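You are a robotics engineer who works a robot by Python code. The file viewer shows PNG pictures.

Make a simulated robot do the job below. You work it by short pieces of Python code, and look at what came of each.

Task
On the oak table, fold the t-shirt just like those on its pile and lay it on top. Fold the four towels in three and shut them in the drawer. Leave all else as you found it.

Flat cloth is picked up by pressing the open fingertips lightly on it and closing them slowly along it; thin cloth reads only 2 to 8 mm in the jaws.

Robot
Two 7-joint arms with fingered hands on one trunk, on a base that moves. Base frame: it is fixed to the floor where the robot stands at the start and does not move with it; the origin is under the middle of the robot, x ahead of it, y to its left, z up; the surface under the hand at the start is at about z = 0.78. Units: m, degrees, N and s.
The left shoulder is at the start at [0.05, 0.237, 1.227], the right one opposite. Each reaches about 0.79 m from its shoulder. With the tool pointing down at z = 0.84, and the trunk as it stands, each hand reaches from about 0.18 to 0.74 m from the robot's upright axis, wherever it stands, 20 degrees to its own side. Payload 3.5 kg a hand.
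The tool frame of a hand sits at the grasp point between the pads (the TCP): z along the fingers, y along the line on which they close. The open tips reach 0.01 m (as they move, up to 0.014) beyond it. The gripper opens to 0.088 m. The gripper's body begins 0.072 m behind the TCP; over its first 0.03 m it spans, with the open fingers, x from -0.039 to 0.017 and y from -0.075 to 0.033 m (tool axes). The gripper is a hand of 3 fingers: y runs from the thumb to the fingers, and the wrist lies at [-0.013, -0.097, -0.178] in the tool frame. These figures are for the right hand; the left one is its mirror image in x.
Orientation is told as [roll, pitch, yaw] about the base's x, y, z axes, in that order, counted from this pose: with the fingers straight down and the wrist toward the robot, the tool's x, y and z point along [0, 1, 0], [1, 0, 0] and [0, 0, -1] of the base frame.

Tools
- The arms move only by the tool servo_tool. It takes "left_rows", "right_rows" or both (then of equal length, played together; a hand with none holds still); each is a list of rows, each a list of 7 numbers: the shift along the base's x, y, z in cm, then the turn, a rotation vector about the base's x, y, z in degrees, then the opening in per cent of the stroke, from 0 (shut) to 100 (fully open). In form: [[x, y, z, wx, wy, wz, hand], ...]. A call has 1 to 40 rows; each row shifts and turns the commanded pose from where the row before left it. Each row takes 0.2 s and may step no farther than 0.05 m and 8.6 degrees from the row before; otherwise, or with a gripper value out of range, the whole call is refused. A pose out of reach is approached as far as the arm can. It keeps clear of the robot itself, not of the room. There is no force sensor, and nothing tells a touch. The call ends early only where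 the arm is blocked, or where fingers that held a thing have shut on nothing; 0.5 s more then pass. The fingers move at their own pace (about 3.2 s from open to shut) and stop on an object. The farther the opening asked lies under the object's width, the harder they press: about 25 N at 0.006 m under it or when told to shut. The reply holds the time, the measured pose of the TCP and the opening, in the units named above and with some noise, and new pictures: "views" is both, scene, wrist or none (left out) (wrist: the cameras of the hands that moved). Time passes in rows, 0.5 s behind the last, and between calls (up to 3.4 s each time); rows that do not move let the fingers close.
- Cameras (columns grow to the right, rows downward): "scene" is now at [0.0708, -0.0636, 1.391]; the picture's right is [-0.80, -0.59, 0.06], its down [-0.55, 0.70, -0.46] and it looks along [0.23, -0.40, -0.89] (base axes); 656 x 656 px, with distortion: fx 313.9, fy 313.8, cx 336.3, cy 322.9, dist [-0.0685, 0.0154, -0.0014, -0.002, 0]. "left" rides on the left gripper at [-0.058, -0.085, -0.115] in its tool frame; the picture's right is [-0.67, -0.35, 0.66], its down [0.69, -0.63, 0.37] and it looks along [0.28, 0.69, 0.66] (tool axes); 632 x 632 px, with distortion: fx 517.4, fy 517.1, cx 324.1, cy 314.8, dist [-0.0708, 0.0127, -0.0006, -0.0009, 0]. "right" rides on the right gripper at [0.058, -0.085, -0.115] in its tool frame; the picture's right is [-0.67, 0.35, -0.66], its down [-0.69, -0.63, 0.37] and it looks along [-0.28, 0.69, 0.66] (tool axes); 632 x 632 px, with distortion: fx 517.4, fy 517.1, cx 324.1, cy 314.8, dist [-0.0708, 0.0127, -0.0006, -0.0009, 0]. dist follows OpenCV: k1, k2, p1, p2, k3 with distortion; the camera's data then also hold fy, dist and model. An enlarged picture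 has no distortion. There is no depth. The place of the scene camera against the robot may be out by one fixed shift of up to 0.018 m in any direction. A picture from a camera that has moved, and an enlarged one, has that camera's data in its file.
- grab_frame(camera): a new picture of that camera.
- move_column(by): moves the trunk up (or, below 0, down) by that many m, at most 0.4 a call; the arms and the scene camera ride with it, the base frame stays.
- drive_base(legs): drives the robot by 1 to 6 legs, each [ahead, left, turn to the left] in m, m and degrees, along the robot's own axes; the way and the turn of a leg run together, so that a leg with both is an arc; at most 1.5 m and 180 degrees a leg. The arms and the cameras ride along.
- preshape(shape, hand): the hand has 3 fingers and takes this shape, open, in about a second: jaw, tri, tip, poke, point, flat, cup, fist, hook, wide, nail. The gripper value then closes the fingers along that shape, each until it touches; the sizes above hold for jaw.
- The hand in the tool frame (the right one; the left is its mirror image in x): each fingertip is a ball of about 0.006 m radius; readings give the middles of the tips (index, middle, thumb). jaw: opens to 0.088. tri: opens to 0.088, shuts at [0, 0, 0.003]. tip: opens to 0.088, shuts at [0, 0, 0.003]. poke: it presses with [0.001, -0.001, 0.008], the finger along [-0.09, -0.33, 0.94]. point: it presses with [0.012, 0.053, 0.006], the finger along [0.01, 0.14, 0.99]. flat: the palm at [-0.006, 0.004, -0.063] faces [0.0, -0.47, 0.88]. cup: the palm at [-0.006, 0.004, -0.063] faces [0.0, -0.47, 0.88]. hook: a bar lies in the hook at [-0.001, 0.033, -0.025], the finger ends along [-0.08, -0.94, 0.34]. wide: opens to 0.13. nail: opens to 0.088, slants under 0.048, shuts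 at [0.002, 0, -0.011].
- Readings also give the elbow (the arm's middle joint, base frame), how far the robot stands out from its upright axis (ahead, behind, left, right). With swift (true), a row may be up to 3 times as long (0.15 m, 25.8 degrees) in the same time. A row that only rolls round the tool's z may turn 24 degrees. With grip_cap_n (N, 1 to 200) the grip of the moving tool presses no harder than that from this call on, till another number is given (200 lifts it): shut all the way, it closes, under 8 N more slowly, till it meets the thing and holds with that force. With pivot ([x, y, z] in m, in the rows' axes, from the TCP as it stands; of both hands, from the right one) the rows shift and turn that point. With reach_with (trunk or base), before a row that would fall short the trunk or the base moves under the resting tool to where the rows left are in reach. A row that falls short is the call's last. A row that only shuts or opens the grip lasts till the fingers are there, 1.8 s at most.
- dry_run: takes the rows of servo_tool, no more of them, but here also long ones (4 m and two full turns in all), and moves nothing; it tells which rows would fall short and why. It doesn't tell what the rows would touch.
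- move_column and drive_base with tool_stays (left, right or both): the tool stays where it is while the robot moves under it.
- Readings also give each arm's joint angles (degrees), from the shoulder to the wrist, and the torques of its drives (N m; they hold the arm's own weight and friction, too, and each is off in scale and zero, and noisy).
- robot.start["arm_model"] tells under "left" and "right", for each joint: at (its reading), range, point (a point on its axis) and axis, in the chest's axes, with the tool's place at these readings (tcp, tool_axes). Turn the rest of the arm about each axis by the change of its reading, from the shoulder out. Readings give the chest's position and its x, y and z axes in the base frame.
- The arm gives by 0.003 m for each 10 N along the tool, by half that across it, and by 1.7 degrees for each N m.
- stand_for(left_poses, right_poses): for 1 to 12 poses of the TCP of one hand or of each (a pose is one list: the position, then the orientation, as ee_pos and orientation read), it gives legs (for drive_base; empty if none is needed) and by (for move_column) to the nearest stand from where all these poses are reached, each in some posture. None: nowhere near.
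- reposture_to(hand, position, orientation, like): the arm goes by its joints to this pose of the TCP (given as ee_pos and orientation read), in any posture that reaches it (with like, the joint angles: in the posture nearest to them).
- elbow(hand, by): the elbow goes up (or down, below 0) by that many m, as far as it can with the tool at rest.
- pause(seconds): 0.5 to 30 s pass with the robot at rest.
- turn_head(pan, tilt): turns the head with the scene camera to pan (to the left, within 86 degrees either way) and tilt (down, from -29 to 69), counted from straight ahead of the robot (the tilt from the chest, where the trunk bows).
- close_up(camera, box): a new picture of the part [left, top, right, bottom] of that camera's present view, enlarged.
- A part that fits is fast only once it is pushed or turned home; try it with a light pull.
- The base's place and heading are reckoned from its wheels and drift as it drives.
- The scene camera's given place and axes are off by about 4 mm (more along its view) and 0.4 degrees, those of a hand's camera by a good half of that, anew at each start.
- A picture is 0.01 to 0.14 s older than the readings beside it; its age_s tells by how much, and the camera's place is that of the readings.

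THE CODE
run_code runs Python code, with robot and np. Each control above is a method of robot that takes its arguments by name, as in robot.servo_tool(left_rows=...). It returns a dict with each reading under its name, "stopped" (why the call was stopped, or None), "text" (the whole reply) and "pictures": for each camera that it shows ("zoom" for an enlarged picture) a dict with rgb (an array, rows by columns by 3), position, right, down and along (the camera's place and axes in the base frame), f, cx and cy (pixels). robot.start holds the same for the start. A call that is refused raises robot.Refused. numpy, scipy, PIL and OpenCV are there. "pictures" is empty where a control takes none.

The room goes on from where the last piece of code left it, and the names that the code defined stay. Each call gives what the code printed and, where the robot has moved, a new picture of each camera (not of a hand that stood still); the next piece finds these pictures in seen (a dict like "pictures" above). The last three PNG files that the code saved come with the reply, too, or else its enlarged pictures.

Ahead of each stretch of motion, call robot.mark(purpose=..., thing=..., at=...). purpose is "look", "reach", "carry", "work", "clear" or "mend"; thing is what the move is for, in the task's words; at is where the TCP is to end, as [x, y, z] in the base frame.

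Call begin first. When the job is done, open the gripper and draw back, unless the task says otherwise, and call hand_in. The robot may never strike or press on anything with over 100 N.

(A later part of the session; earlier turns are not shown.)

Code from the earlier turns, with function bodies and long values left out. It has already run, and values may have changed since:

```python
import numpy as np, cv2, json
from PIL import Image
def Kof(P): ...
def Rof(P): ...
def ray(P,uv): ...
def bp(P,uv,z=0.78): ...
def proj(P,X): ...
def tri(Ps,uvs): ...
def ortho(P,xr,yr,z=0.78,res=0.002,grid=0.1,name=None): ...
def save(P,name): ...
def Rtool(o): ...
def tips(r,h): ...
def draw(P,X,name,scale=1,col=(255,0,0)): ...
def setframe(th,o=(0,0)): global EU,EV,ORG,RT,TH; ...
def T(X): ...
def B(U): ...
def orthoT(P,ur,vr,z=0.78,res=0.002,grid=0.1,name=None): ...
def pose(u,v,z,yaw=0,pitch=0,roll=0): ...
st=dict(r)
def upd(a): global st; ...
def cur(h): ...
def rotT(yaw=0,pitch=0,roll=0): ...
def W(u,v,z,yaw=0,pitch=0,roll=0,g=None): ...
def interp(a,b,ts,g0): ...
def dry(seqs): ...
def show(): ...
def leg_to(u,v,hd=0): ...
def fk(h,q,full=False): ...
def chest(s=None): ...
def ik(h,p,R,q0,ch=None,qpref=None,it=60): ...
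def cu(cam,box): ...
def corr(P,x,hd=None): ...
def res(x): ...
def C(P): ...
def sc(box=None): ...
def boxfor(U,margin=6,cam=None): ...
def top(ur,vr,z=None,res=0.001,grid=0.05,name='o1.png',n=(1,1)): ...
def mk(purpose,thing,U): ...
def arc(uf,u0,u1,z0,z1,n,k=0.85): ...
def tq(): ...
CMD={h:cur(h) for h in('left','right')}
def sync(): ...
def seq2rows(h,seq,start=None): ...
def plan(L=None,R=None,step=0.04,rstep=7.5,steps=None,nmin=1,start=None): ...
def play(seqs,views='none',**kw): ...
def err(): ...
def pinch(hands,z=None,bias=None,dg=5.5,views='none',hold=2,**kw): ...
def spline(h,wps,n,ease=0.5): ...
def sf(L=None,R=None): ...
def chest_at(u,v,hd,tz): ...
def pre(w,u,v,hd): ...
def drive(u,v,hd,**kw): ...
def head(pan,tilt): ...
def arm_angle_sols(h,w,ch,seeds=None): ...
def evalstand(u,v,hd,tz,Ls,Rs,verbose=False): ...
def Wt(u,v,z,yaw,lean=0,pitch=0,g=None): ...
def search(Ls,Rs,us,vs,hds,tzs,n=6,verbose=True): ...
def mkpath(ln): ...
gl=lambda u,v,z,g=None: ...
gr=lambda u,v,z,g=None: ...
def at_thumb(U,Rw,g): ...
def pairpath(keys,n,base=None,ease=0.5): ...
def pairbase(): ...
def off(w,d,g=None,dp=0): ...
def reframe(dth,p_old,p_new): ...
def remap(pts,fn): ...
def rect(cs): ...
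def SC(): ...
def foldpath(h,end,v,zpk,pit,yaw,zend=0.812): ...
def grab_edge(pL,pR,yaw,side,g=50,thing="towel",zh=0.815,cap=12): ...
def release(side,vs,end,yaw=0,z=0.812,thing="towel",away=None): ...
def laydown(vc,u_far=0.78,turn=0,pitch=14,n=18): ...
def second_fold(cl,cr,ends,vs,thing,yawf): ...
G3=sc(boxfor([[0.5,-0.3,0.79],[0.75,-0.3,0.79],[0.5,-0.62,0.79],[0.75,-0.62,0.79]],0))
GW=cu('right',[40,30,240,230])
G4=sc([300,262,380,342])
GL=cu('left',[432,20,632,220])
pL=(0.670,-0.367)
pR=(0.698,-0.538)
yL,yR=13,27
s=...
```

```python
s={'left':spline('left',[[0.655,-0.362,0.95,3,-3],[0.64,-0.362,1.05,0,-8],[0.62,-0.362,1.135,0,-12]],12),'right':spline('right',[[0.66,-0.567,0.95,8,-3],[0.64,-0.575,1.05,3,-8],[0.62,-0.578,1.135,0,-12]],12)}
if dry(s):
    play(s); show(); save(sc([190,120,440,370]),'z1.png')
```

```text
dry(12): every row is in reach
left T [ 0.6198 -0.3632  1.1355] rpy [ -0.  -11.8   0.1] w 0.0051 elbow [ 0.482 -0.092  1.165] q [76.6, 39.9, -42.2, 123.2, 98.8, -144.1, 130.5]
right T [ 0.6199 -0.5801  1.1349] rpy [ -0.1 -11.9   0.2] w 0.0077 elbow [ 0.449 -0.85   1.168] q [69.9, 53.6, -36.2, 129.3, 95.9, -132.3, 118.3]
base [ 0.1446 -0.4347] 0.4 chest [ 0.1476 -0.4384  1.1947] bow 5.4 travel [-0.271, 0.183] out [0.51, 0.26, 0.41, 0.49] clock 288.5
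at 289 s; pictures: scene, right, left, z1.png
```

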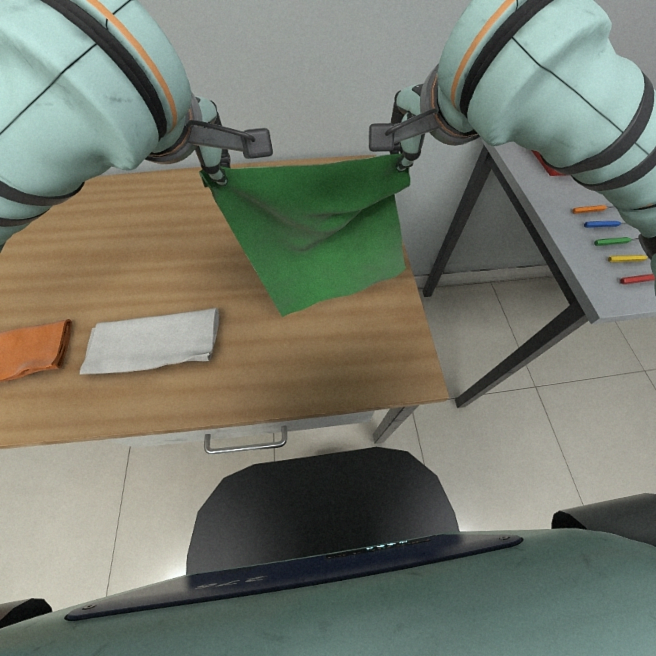

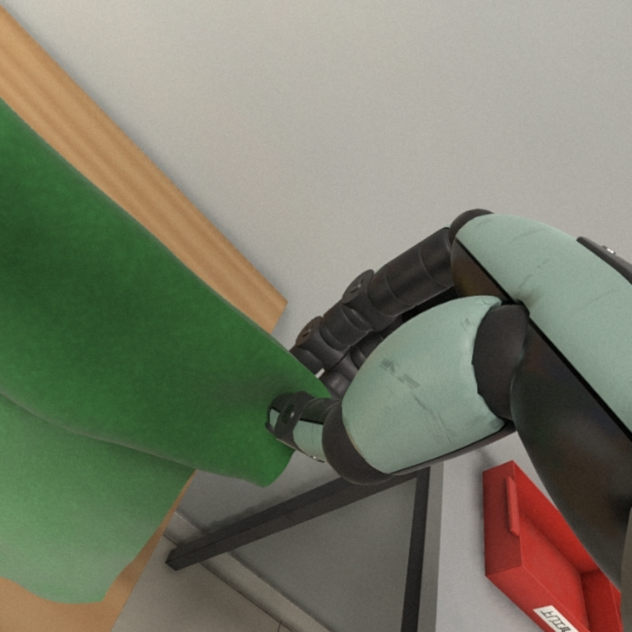

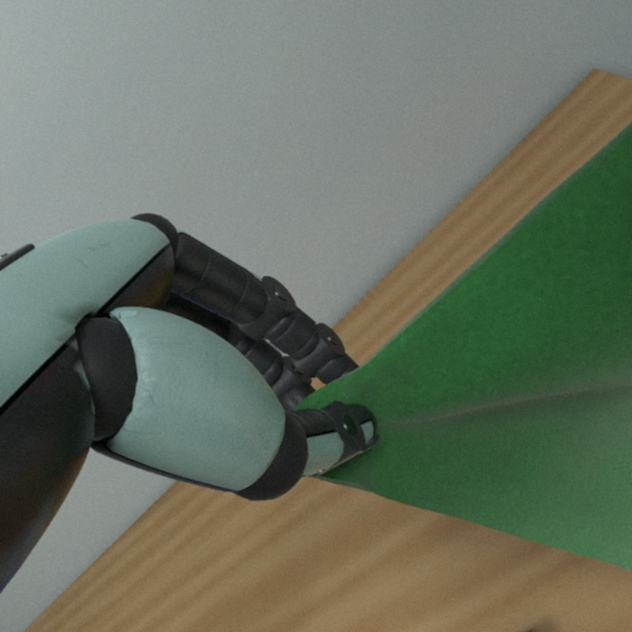

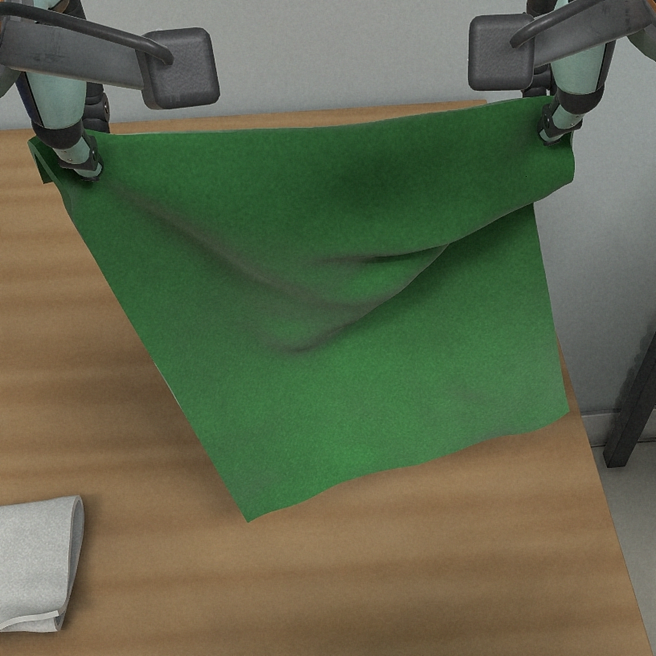

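```python
mk("mend","green towel",[0.76,-0.335,0.82])
pb=pairbase(); c=pb[3]
s=pairpath([[0.555,-0.445,1.115,0,2],[0.59,-0.445,1.055,0,5],[0.655,-0.445,0.985,0,8],[0.715,-0.445,0.91,0,10],[0.765,-0.445,0.825,0,12]],19,pb,ease=0.4)
if dry(s):
    play(s)
    s=plan(L=[W(0.768,-0.337,0.83,0,0,g=45),W(0.70,-0.30,0.90,0,0,g=50),W(0.56,-0.25,0.90,0,0,g=50)],R=[W(0.768,-0.553,0.83,0,0,g=45),W(0.70,-0.62,0.90,0,0,g=50),W(0.58,-0.67,0.90,0,0,g=50)],steps=[0.001,0.035,0.04])
    play(s); show(); top((0.40,0.95),(-0.75,-0.2),z=0.785,res=0.0007,grid=0.05)
```

```text
dry(19): every row is in reach
left T [ 0.5609 -0.2507  0.9001] rpy [ 0.   0.1 -0.1] w 0.0427 elbow [0.344 0.023 1.055] q [36.7, 56.3, -47.6, 131.6, 58.3, -102.6, 101.9]
right T [ 0.5809 -0.6715  0.8991] rpy [-0.  -0.1 -0.1] w 0.0425 elbow [ 0.324 -0.924  1.076] q [32.1, 63.6, -41.8, 128.5, 57.7, -90.9, 92.3]
base [ 0.1446 -0.4347] 0.4 chest [ 0.1471 -0.4383  1.1955] bow 5.3 travel [-0.271, 0.183] out [0.49, 0.26, 0.53, 0.56] clock 298.6
at 299 s; pictures: scene, right, left, o1.png
```

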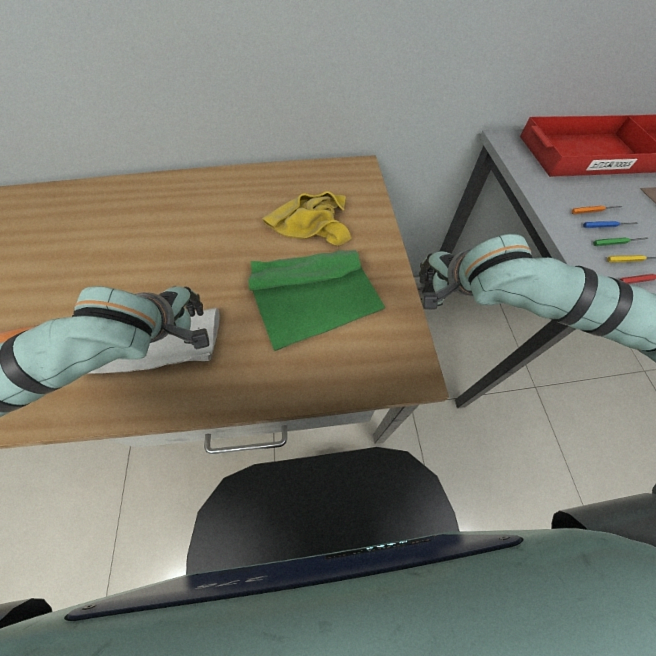

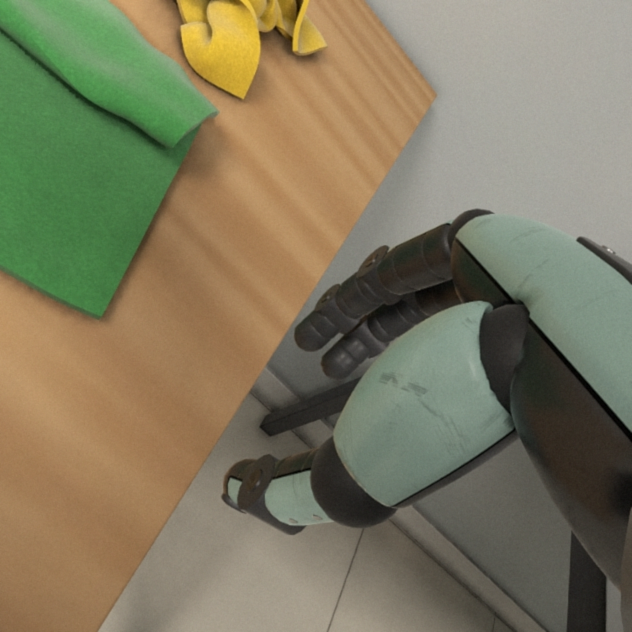

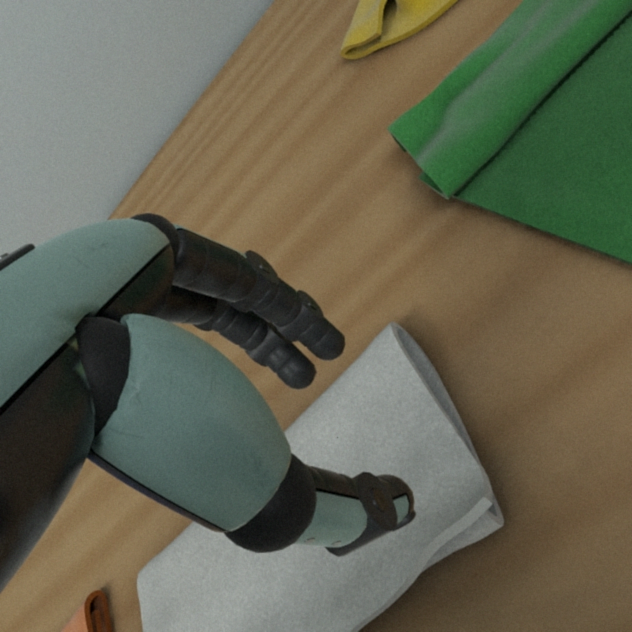

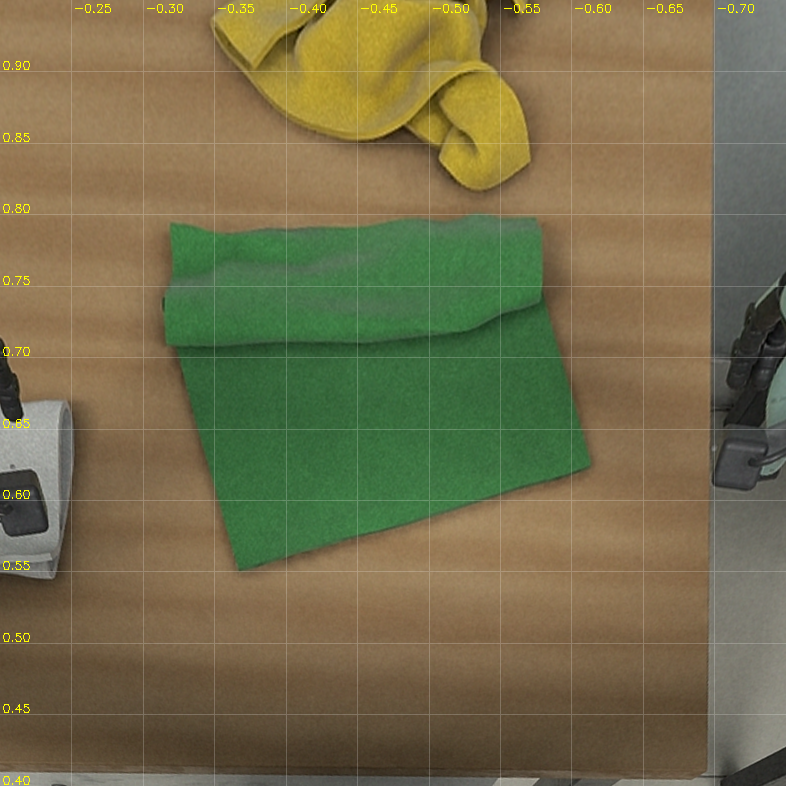

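```python
cl=np.array([0.552,-0.366,0.784]); cr=T(bp(seen['right'],[[101,317]],0.784))[0]; print(cr)
cl+= (cr-np.array([0.625,-0.614,0.784]))*0.5
yw2=np.degrees(np.arctan2(cr[0]-cl[0],cl[1]-cr[1])); ev=(cl-cr)/np.linalg.norm(cl-cr); print(yw2)
if grab_edge(cl-ev*0.024,cr+ev*0.024,yw2,1,thing="green towel",zh=0.82):
    mk("work","green towel",[0.52,-0.36,0.85])
    pb=pairbase(); c=pb[3]
    s=pairpath([[c[0]+0.03,c[1]+0.005,0.86,0,0],[c[0]+0.08,c[1]+0.01,0.96,-yw2*0.3,-5],[0.745,-0.47,1.05,-yw2*0.7,-10],[0.775,-0.47,1.125,-yw2,-12]],13,pb)
    if dry(s):
        play(s); show(); save(sc([190,80,440,330]),'z1.png')
```

```text
[ 0.6274 -0.6117  0.784 ]
16.73372943526893
dry(9): every row is in reach
widths [0.0119, 0.0117]
dry(13): every row is in reach
left T [ 0.7759 -0.3664  1.1249] rpy [  0.2 -14.    0.2] w 0.0099 elbow [ 0.493 -0.138  1.151] q [76.8, 30.3, -39.3, 87.9, 64.2, -108.2, 86.8]
right T [ 0.7761 -0.5764  1.1245] rpy [ -0.2 -14.    0.3] w 0.0077 elbow [ 0.476 -0.802  1.166] q [74.5, 44.2, -41.6, 93.9, 69.7, -100.8, 83.5]
base [ 0.1446 -0.4347] 0.4 chest [ 0.1484 -0.4383  1.1962] bow 5.4 travel [-0.271, 0.183] out [0.67, 0.26, 0.37, 0.44] clock 306.9
at 307 s; pictures: scene, right, left, z1.png
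```

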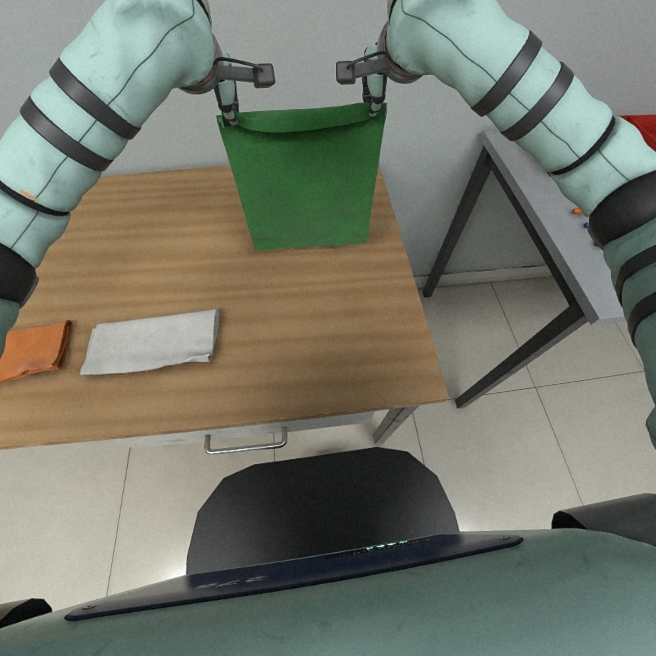

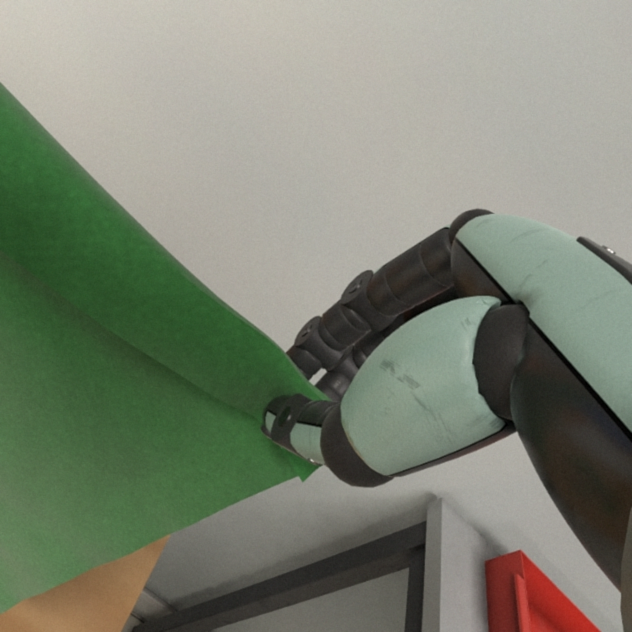

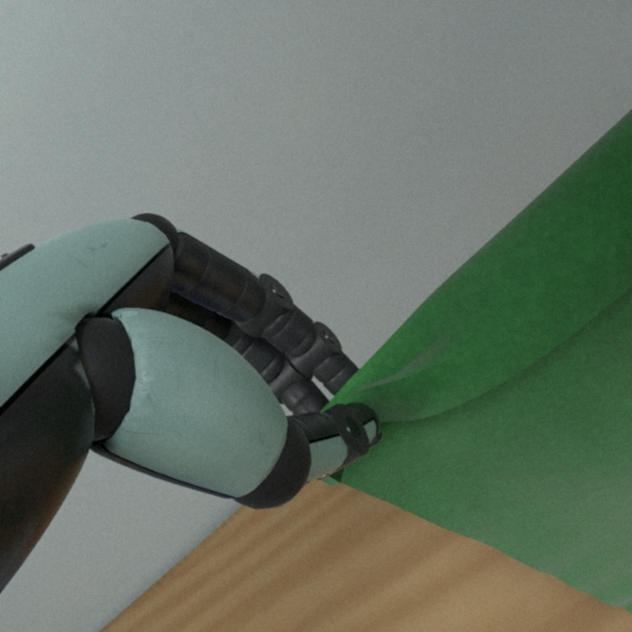

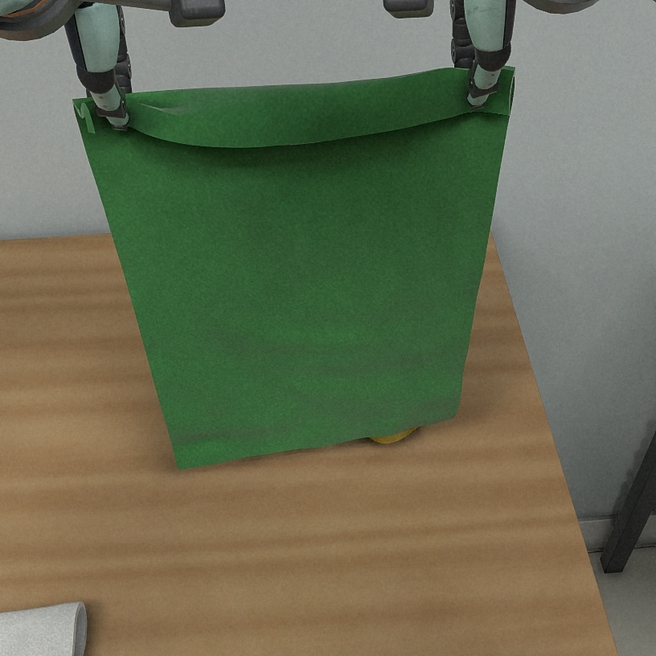

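```python
s=laydown(-0.471,0.775)
if dry(s):
    play(s); top((0.42,0.9),(-0.7,-0.25),z=0.785,res=0.0007,grid=0.05); err()
```

```text
dry(18): every row is in reach
left cmd [ 0.503  -0.3661  0.85  ] meas-cmd mm [-0.  -0.9  0.7] deg [ 0.1  0.  -0. ] w 0.0095 tq [9.64, 1.33, 4.65, 2.47] tipz [0.8479 0.8486 0.8498]
right cmd [ 0.503  -0.5759  0.85  ] meas-cmd mm [-0.1 -1.6  0. ] deg [ 0.1  0.2 -0. ] w 0.0077 tq [7.77, 2.85, 3.12, 3.32] tipz [0.8468 0.8467 0.8491]
at 314 s; pictures: scene, right, left, o1.png
```

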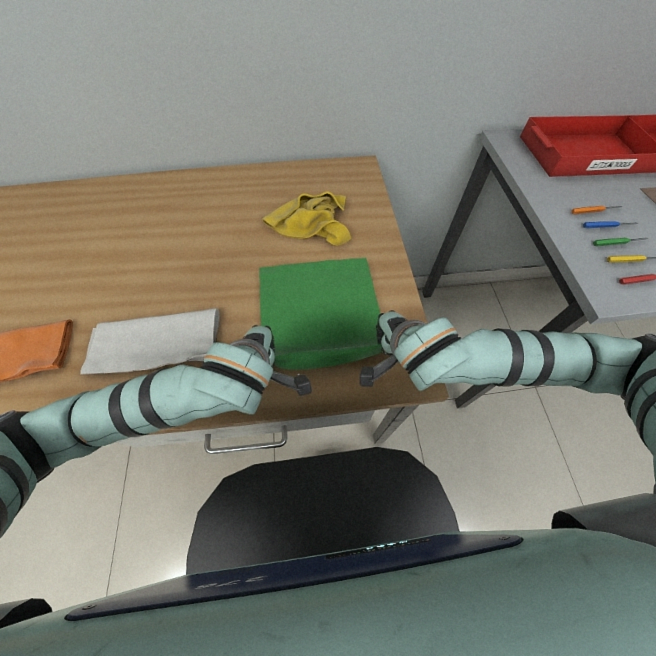

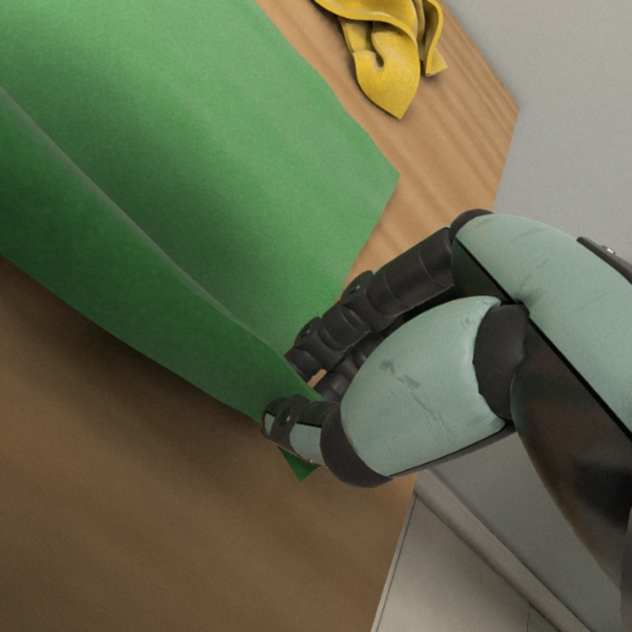

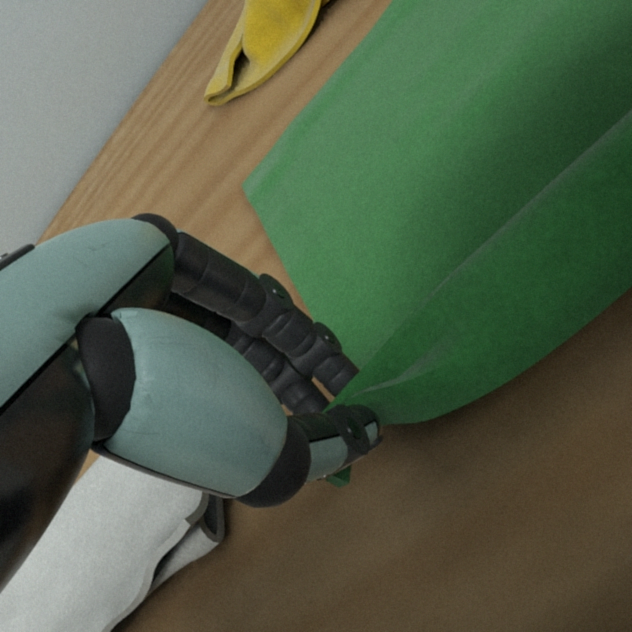

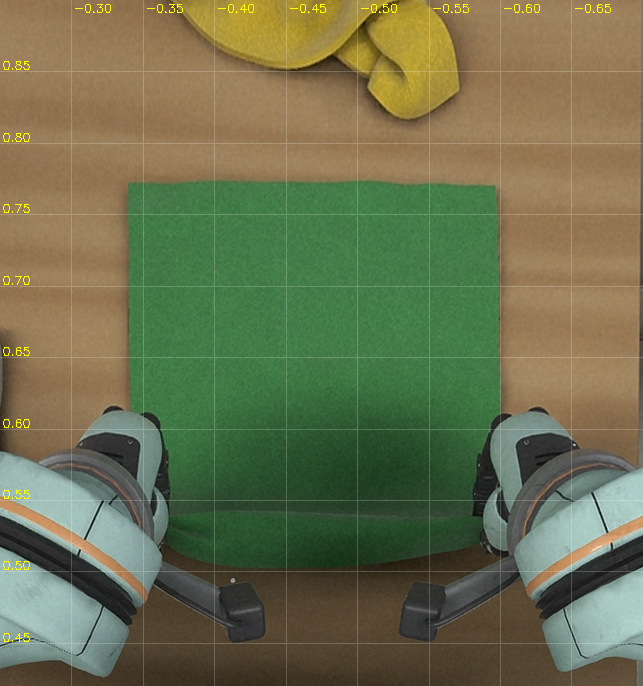

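```python
def release(side,vs,end,yaw=0,z=0.812,thing="towel",away=None,zb=None):
    """lay the held edge down at u=end and let go, brushing it on in direction side with the trailing tip"""
    w={}; zb=zb or z+0.001
    for h in vs:
        v=vs[h]; e=end[h] if isinstance(end,dict) else end
        w[h]=[W(e,v,z,yaw,25*side),W(e+0.016*side,v,z+0.003,yaw,8*side,g=40),W(e+0.03*side,v,zb+0.003,yaw,-8*side,g=48),W(e+0.07*side,v,zb+0.005,yaw,-10*side,g=48)]+([away[h]] if away else [])
    s1=plan(L=w['left'][:1],R=w['right'][:1],step=0.007)
    steps=[0.003,0.005,0.012,0.035]
    if dry(plan(L=w['left'][1:],R=w['right'][1:],steps=steps,start=s1)):
        play(s1); mk("clear",thing,T(w['left'][-1][0])); play(plan(L=w['left'][1:],R=w['right'][1:],steps=steps)); return True
def first_fold(ends,vs,yaw,thing,away):
    mk("work",thing,[ends['left'],vs['left'],0.81]); s={}
    for h in ends:
        u,v0,z=T(CMD[h][0]); end=ends[h]; v=vs[h]
        s[h]=spline(h,[[u+0.4*(end-u),v0+0.4*(v-v0),0.856,yaw,8],[u+0.75*(end-u),v,0.84,yaw,18],[end,v,0.812,yaw,25]],9)
    if dry(s):
        play(s); return release(1,vs,ends,yaw=yaw,z=0.804,thing=thing,away=away,zb=0.805)
first_fold({'left':0.587,'right':0.586},{'left':-0.365,'right':-0.575},0,"green towel",{'left':W(0.71,-0.34,0.86,0,0,g=50),'right':W(0.71,-0.60,0.86,0,0,g=50)})
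top((0.42,0.9),(-0.7,-0.25),z=0.787,res=0.0007,grid=0.05);
```

```text
dry(9): every row is in reach
dry(18): every row is in reach
at 321 s; pictures: scene, right, left, o1.png
```

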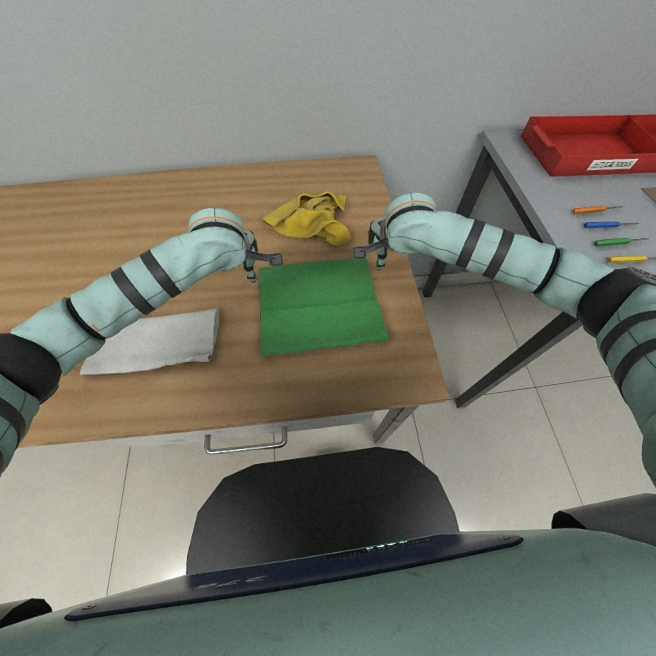

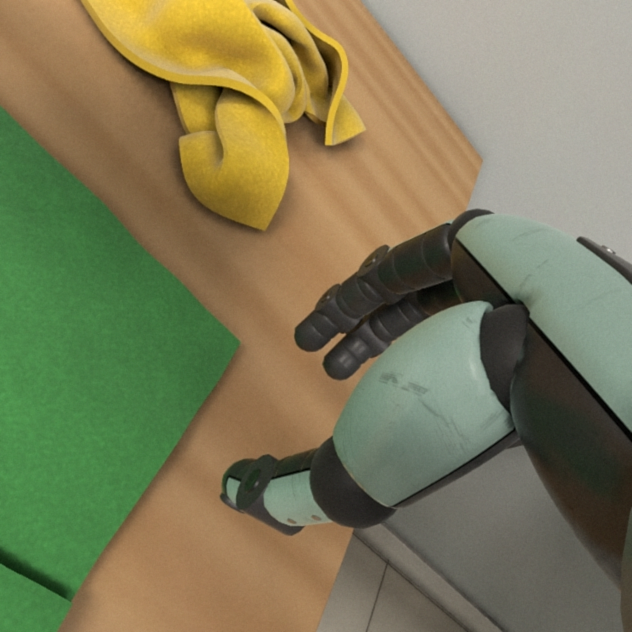

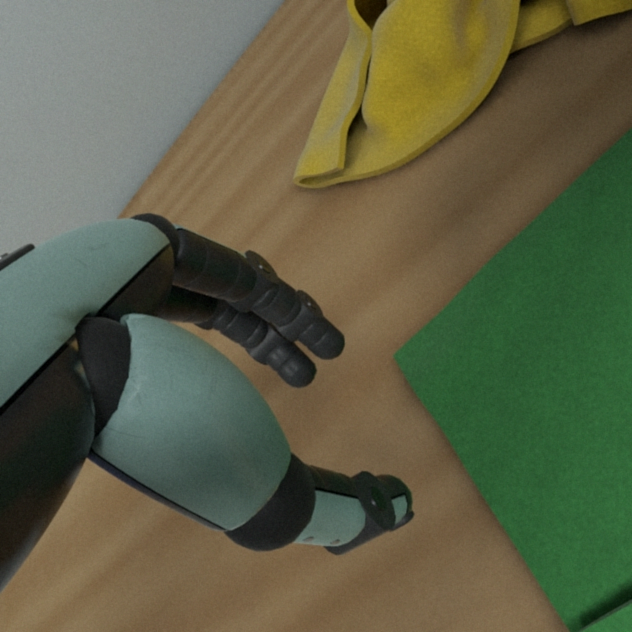

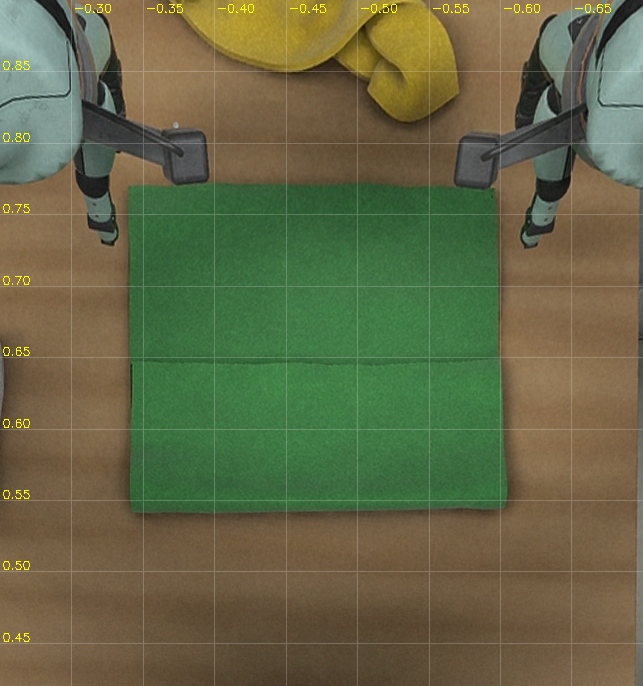

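```python
YR=cu('right',[110,0,380,270]); YL=cu('left',[280,0,520,240]); Y3=sc([255,165,360,270])
cl=T(bp(seen['left'],[[394,356]],0.784))[0]; cr=T(bp(seen['right'],[[241,344]],0.784))[0]; print(cl,cr)
vs={'left':-0.365,'right':-0.577}
if second_fold(cl,cr,{'left':0.604,'right':0.604},vs,"green towel",0):
    release(-1,vs,0.606,yaw=0,z=0.812,zb=0.8105,thing="green towel",away={'left':W(0.58,-0.27,0.90,0,0,g=50),'right':W(0.58,-0.65,0.90,0,0,g=50)})
top((0.42,0.9),(-0.7,-0.25),z=0.793,res=0.0007,grid=0.05);
Image.fromarray(np.hstack([YL['rgb'],YR['rgb']])).save('z1.png'); save(Y3,'z2.png')
```

```text
[ 0.7725 -0.3384  0.784 ] [ 0.7726 -0.5953  0.784 ]
dry(5): every row is in reach
widths [0.0099, 0.0112]
dry(15): every row is in reach
left cmd [ 0.604 -0.365  0.818] meas-cmd mm [ 1.8 -0.8  0.3] deg [-0.2  0.2  0. ] w 0.0097 tq [10.88, 1.49, 5.01, 2.62] tipz [0.8195 0.8191 0.8165]
right cmd [ 0.604 -0.577  0.818] meas-cmd mm [ 0.1 -1.5 -0.3] deg [-0.2  0.2  0. ] w 0.0088 tq [9.12, 2.41, 3.5, 3.65] tipz [0.8187 0.8198 0.8155]
dry(18): every row is in reach
at 334 s; pictures: scene, right, left, o1.png, z1.png, z2.png
```

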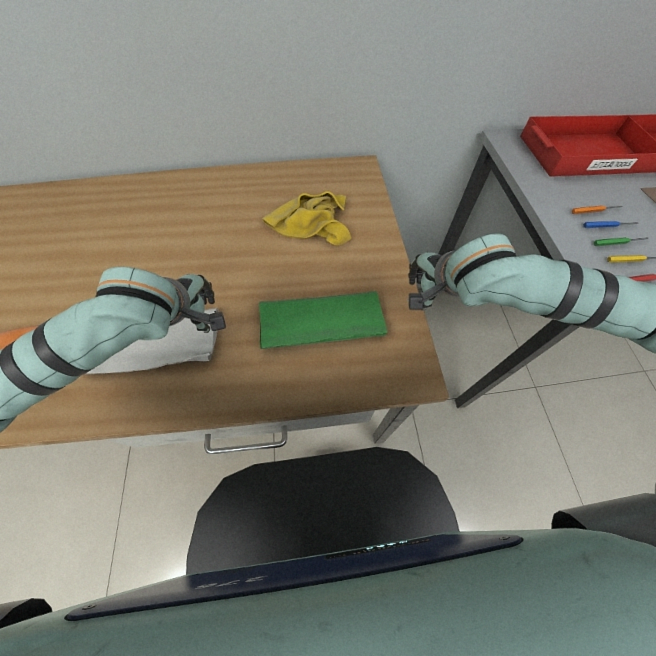

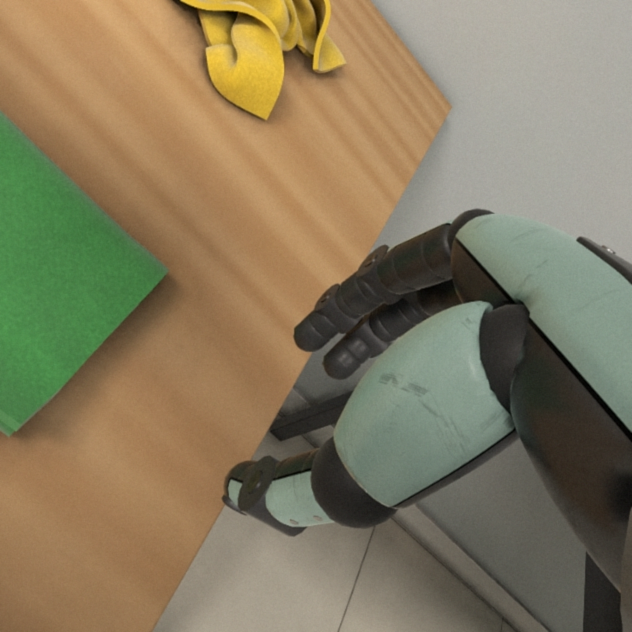

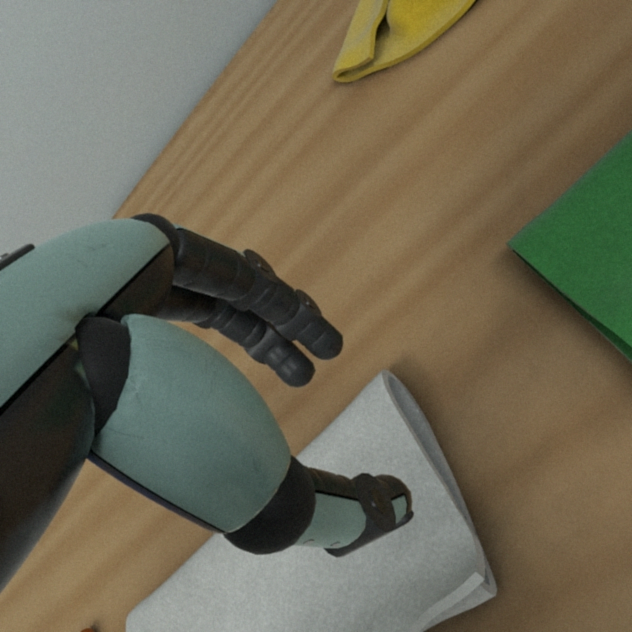

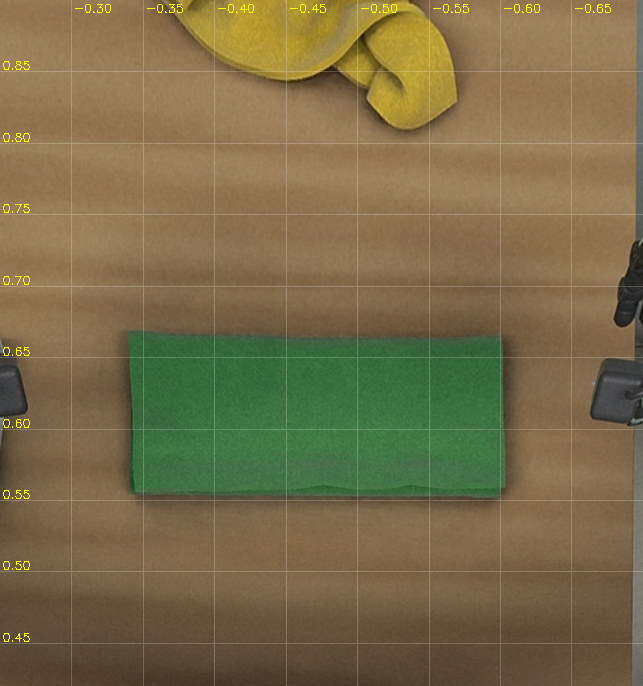

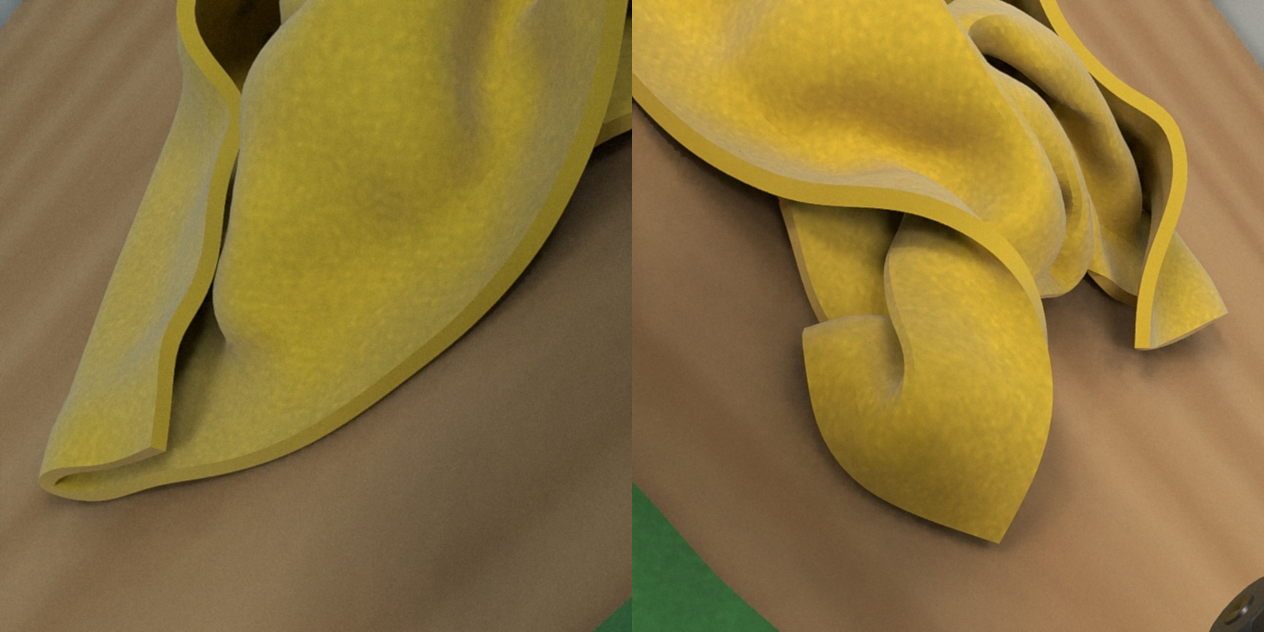

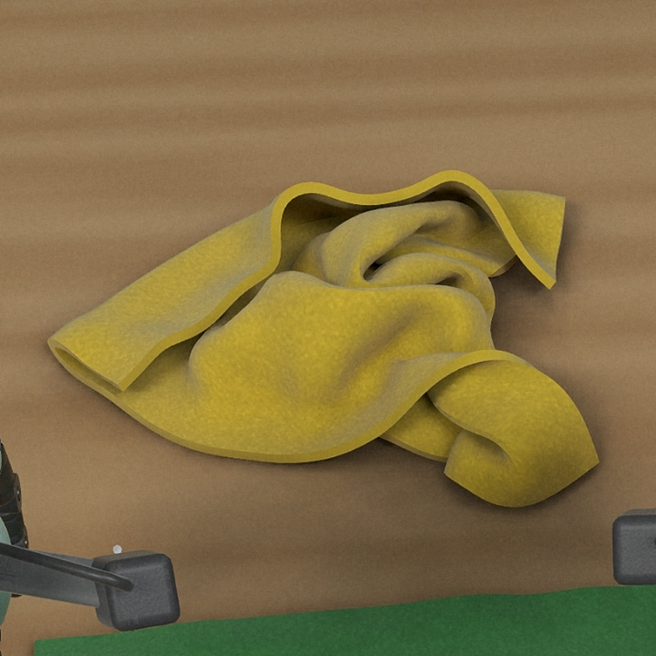

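```python
for nm,Ps,uv in(('Lfold',[YL,Y3],[(40,478),(49,342)]),('P',[YL,Y3],[(161,451),(122,389)]),('Rfold',[YR,Y3],[(595,313),(565,197)]),('Q',[YR,Y3],[(511,348),(552,288)]),('S',[YR,Y3],[(368,543),(598,462)]),('under',[YR,Y3],[(457,272),(492,277)])):
    X,e=tri(Ps,uv); print(nm,T(X),np.round(e,4))
print('left roll',T(bp(YL,[[40,470],[95,320],[150,170]],0.792)),T(bp(Y3,[[49,340],[120,290],[200,238]],0.797)))
print('right roll',T(bp(Y3,[[565,197],[500,190]],0.792)),T(bp(YR,[[595,313],[548,238]],0.787)))
```

```text
Lfold [ 0.9139 -0.3516  0.8033] [0.0007 0.0007]
P [ 0.8869 -0.3793  0.7997] [0.0003 0.0003]
Rfold [ 0.9833 -0.5778  0.7972] [0.0004 0.0004]
Q [ 0.923  -0.5638  0.8007] [0.0001 0.0001]
S [ 0.8213 -0.5679  0.8013] [0. 0.]
under [ 0.9397 -0.5395  0.7942] [0.0007 0.0007]
left roll [[ 0.9357 -0.3504  0.792 ]
 [ 0.9651 -0.3876  0.792 ]
 [ 0.9962 -0.427   0.792 ]] [[ 0.922  -0.3498  0.797 ]
 [ 0.9485 -0.3804  0.797 ]
 [ 0.9768 -0.4161  0.797 ]]
right roll [[ 0.9898 -0.5794  0.792 ]
 [ 0.9979 -0.551   0.792 ]] [[ 1.0035 -0.5793  0.787 ]
 [ 1.012  -0.5509  0.787 ]]
at 334 s; pictures: none, as the robot has not moved
```

```python
mk("reach","yellow towel",[0.927,-0.378,0.79])
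tb=(0.215,-0.40,0)
print(evalstand(*tb,-0.20,[W(0.927,-0.378,0.79,14,8)],[W(0.98,-0.555,0.79,0,8)],True))
s=plan(L=[pre(W(0.86,-0.35,1.04,10,0,g=40),*tb)],R=[pre(W(0.88,-0.58,1.04,0,0,g=42),*tb)],step=0.04)
if dry(s):
    play(s); upd(robot.move_column(by=-0.17)); sync(); show()
    s=plan(L=[pre(W(0.905,-0.365,0.865,14,5,g=40),*tb)],R=[pre(W(0.955,-0.57,0.865,0,5,g=42),*tb)],step=0.03)
    if dry(s):
        play(s); drive(*tb); head(-8,38); show()
```

```text
left [ 0.93 -0.38  0.79] [101.  23. -64.  54.  82. -96.  95.] elbow [ 0.65 -0.18  0.97] 44
right [ 0.98 -0.56  0.79] [ 96.  35. -58.  47.  84. -81.  55.] elbow [ 0.65 -0.68  0.97] 37
36.5014551829019
dry(7): every row is in reach
left T [ 0.7896 -0.3807  0.8726] rpy [ 0.1 -0.1 10.4] w 0.0354 elbow [ 0.531 -0.248  0.856] q [76.1, 5.9, -11.5, 90.0, 55.5, -145.7, 94.1]
right T [ 0.8101 -0.6116  0.8723] rpy [ 0.2 -0.2  0.2] w 0.0374 elbow [ 0.531 -0.826  0.952] q [80.7, 51.9, -38.5, 95.7, 82.9, -106.8, 83.2]
base [ 0.1445 -0.4347] 0.4 chest [ 0.2175 -0.4383  1.0108] bow 18.9 travel [-0.101, 0.353] out [0.72, 0.26, 0.31, 0.47] clock 338.4
dry(3): every row is in reach
left T [ 0.9056 -0.3662  0.8618] rpy [ 0.   5.  13.9] w 0.0354 elbow [ 0.629 -0.209  0.91 ] q [86.4, 11.6, -19.5, 69.5, 59.1, -131.5, 95.1]
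right T [ 0.9556 -0.5711  0.8621] rpy [-0.1  5.2  0.3] w 0.0374 elbow [ 0.633 -0.723  0.969] q [90.6, 39.3, -39.8, 64.2, 79.5, -99.7, 64.6]
base [ 0.217  -0.4014] -0.2 chest [ 0.2893 -0.4046  1.0104] bow 19.1 travel [-0.101, 0.353] out [0.8, 0.24, 0.3, 0.4] clock 342.9
at 343 s; pictures: scene, right, left
```

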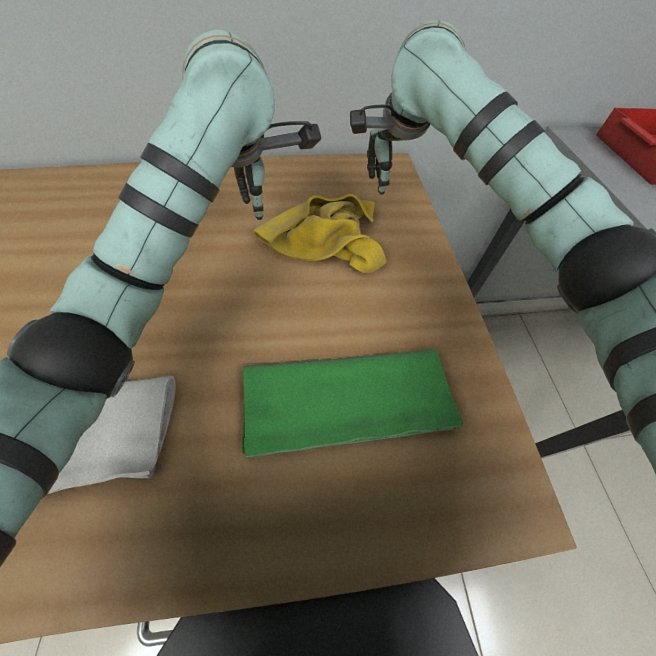

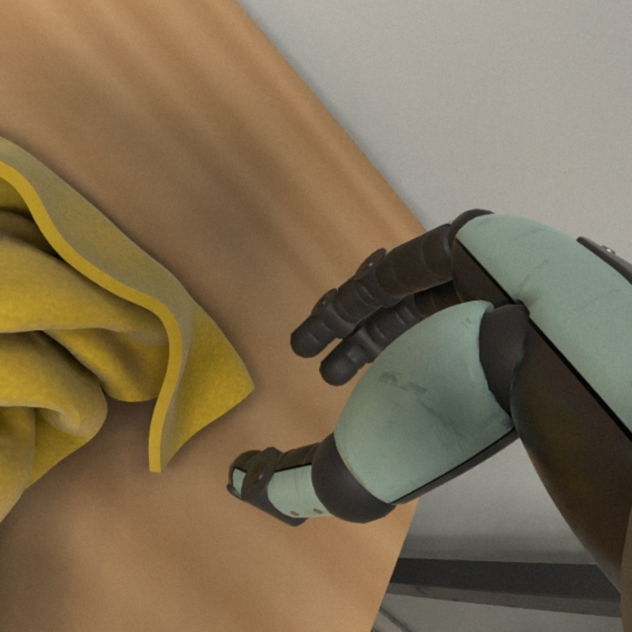

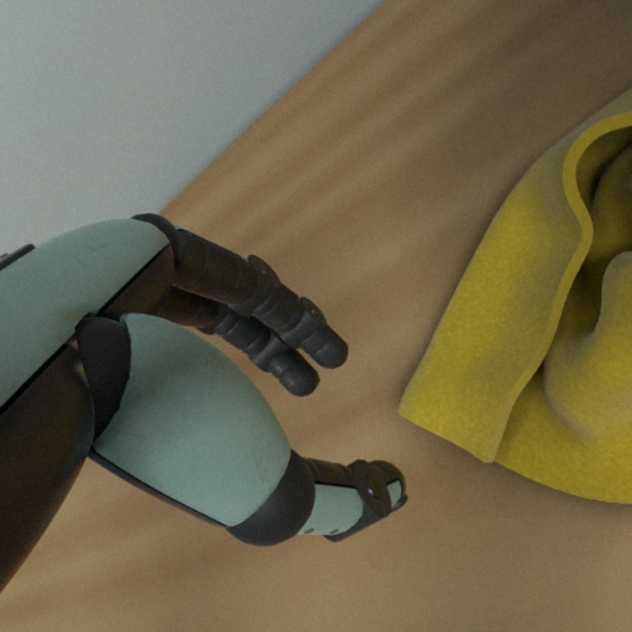

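```python
Q=SC()
lf=T(bp(seen['left'],[[398,411],[450,300],[492,462]],0.799)); rf=T(bp(seen['right'],[[255,388],[205,312]],0.793)); print(lf,rf)
print(T(tri([seen['left'],Q],[(398,411),(253,231)])[0]),T(tri([seen['right'],Q],[(255,388),(375,202)])[0]))
dl=lf[0,:2]-[0.914,-0.3516]; dr=rf[0,:2]-[0.985,-0.578]; print(dl,dr)
dd=np.clip((dl+dr)/2,-0.01,0.01)
pL=np.array([0.927,-0.378])+dd; pR=np.array([0.979,-0.555])+dd; yL,yR=15,-3
s=plan(L=[W(*pL,0.835,yL,7,g=40),W(*pL,0.7925,yL,7,g=40)],R=[W(*pR,0.84,yR,7,g=42),W(*pR,0.7925,yR,7,g=42)],steps=[0.015,0.009])
if dry(s):
    play(s,grip_cap_n=12); err()
    pinch(['left','right'],bias={'left':-0.9,'right':-0.9},z=0.7905); err()
    if min(st['left_width'],st['right_width'])>0.003:
        mk("work","yellow towel",[0.85,-0.36,1.12])
        play(plan(L=[W(0.92,-0.372,0.86,6)],R=[W(0.945,-0.56,0.86,0)],step=0.015)); err(); show()
```

```text
[[ 0.9244 -0.3519  0.799 ]
 [ 0.9569 -0.3912  0.799 ]
 [ 0.8903 -0.3808  0.799 ]] [[ 0.9907 -0.5785  0.793 ]
 [ 1.0014 -0.5404  0.793 ]]
[ 0.926  -0.3505  0.7941] [ 0.9926 -0.5819  0.7899]
[ 0.0104 -0.0003] [ 0.0057 -0.0005]
dry(9): every row is in reach
left cmd [ 0.935  -0.3784  0.7925] meas-cmd mm [ 0.5 -0.2  0.3] deg [-0.3 -0.1 -0.3] w 0.0354 tq [17.93, 2.88, 3.41, 2.43] tipz [0.7861 0.7869 0.7937]
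right cmd [ 0.987  -0.5554  0.7925] meas-cmd mm [0.7 0.5 0.6] deg [-0.  -0.1 -0. ] w 0.0374 tq [17.69, 2.54, 2.61, 1.88] tipz [0.7865 0.787  0.7935]
left cmd [ 0.9197 -0.3825  0.7905] meas-cmd mm [-0.1 -0.   1.2] deg [-0.3 -0.1 -0.3] w 0.013 tq [15.88, 1.55, 3.07, 1.88] tipz [0.7874 0.7886 0.7928]
right cmd [ 0.9704 -0.5545  0.7905] meas-cmd mm [0.6 0.1 1. ] deg [-0.1  0.   0. ] w 0.0136 tq [16.54, 2.57, 2.77, 1.71] tipz [0.7882 0.7875 0.7924]
left cmd [ 0.92  -0.372  0.86 ] meas-cmd mm [-0.  -0.2 -0.5] deg [0.1 0.2 0.1] w 0.0092 tq [17.49, 2.87, 4.58, 2.79] tipz [0.8564 0.8565 0.8584]
right cmd [ 0.945 -0.56   0.86 ] meas-cmd mm [-0.3  0.7 -0.2] deg [-0.1 -0.1 -0.2] w 0.0066 tq [17.86, 3.38, 4.47, 1.56] tipz [0.8562 0.8564 0.8584]
left T [ 0.92   -0.3722  0.8595] rpy [0.1 0.2 6.1] w 0.0092 elbow [ 0.631 -0.195  0.91 ] q [85.9, 14.6, -24.1, 70.6, 55.6, -119.1, 84.1]
right T [ 0.9447 -0.5593  0.8598] rpy [-0.1 -0.1 -0.2] w 0.0066 elbow [ 0.626 -0.738  0.953] q [86.6, 40.9, -39.4, 74.7, 74.3, -98.9, 71.0]
base [ 0.217  -0.4014] -0.2 chest [ 0.2893 -0.4046  1.0104] bow 19.1 travel [-0.101, 0.353] out [0.77, 0.24, 0.3, 0.41] clock 348.9
at 349 s; pictures: scene, right, left
```

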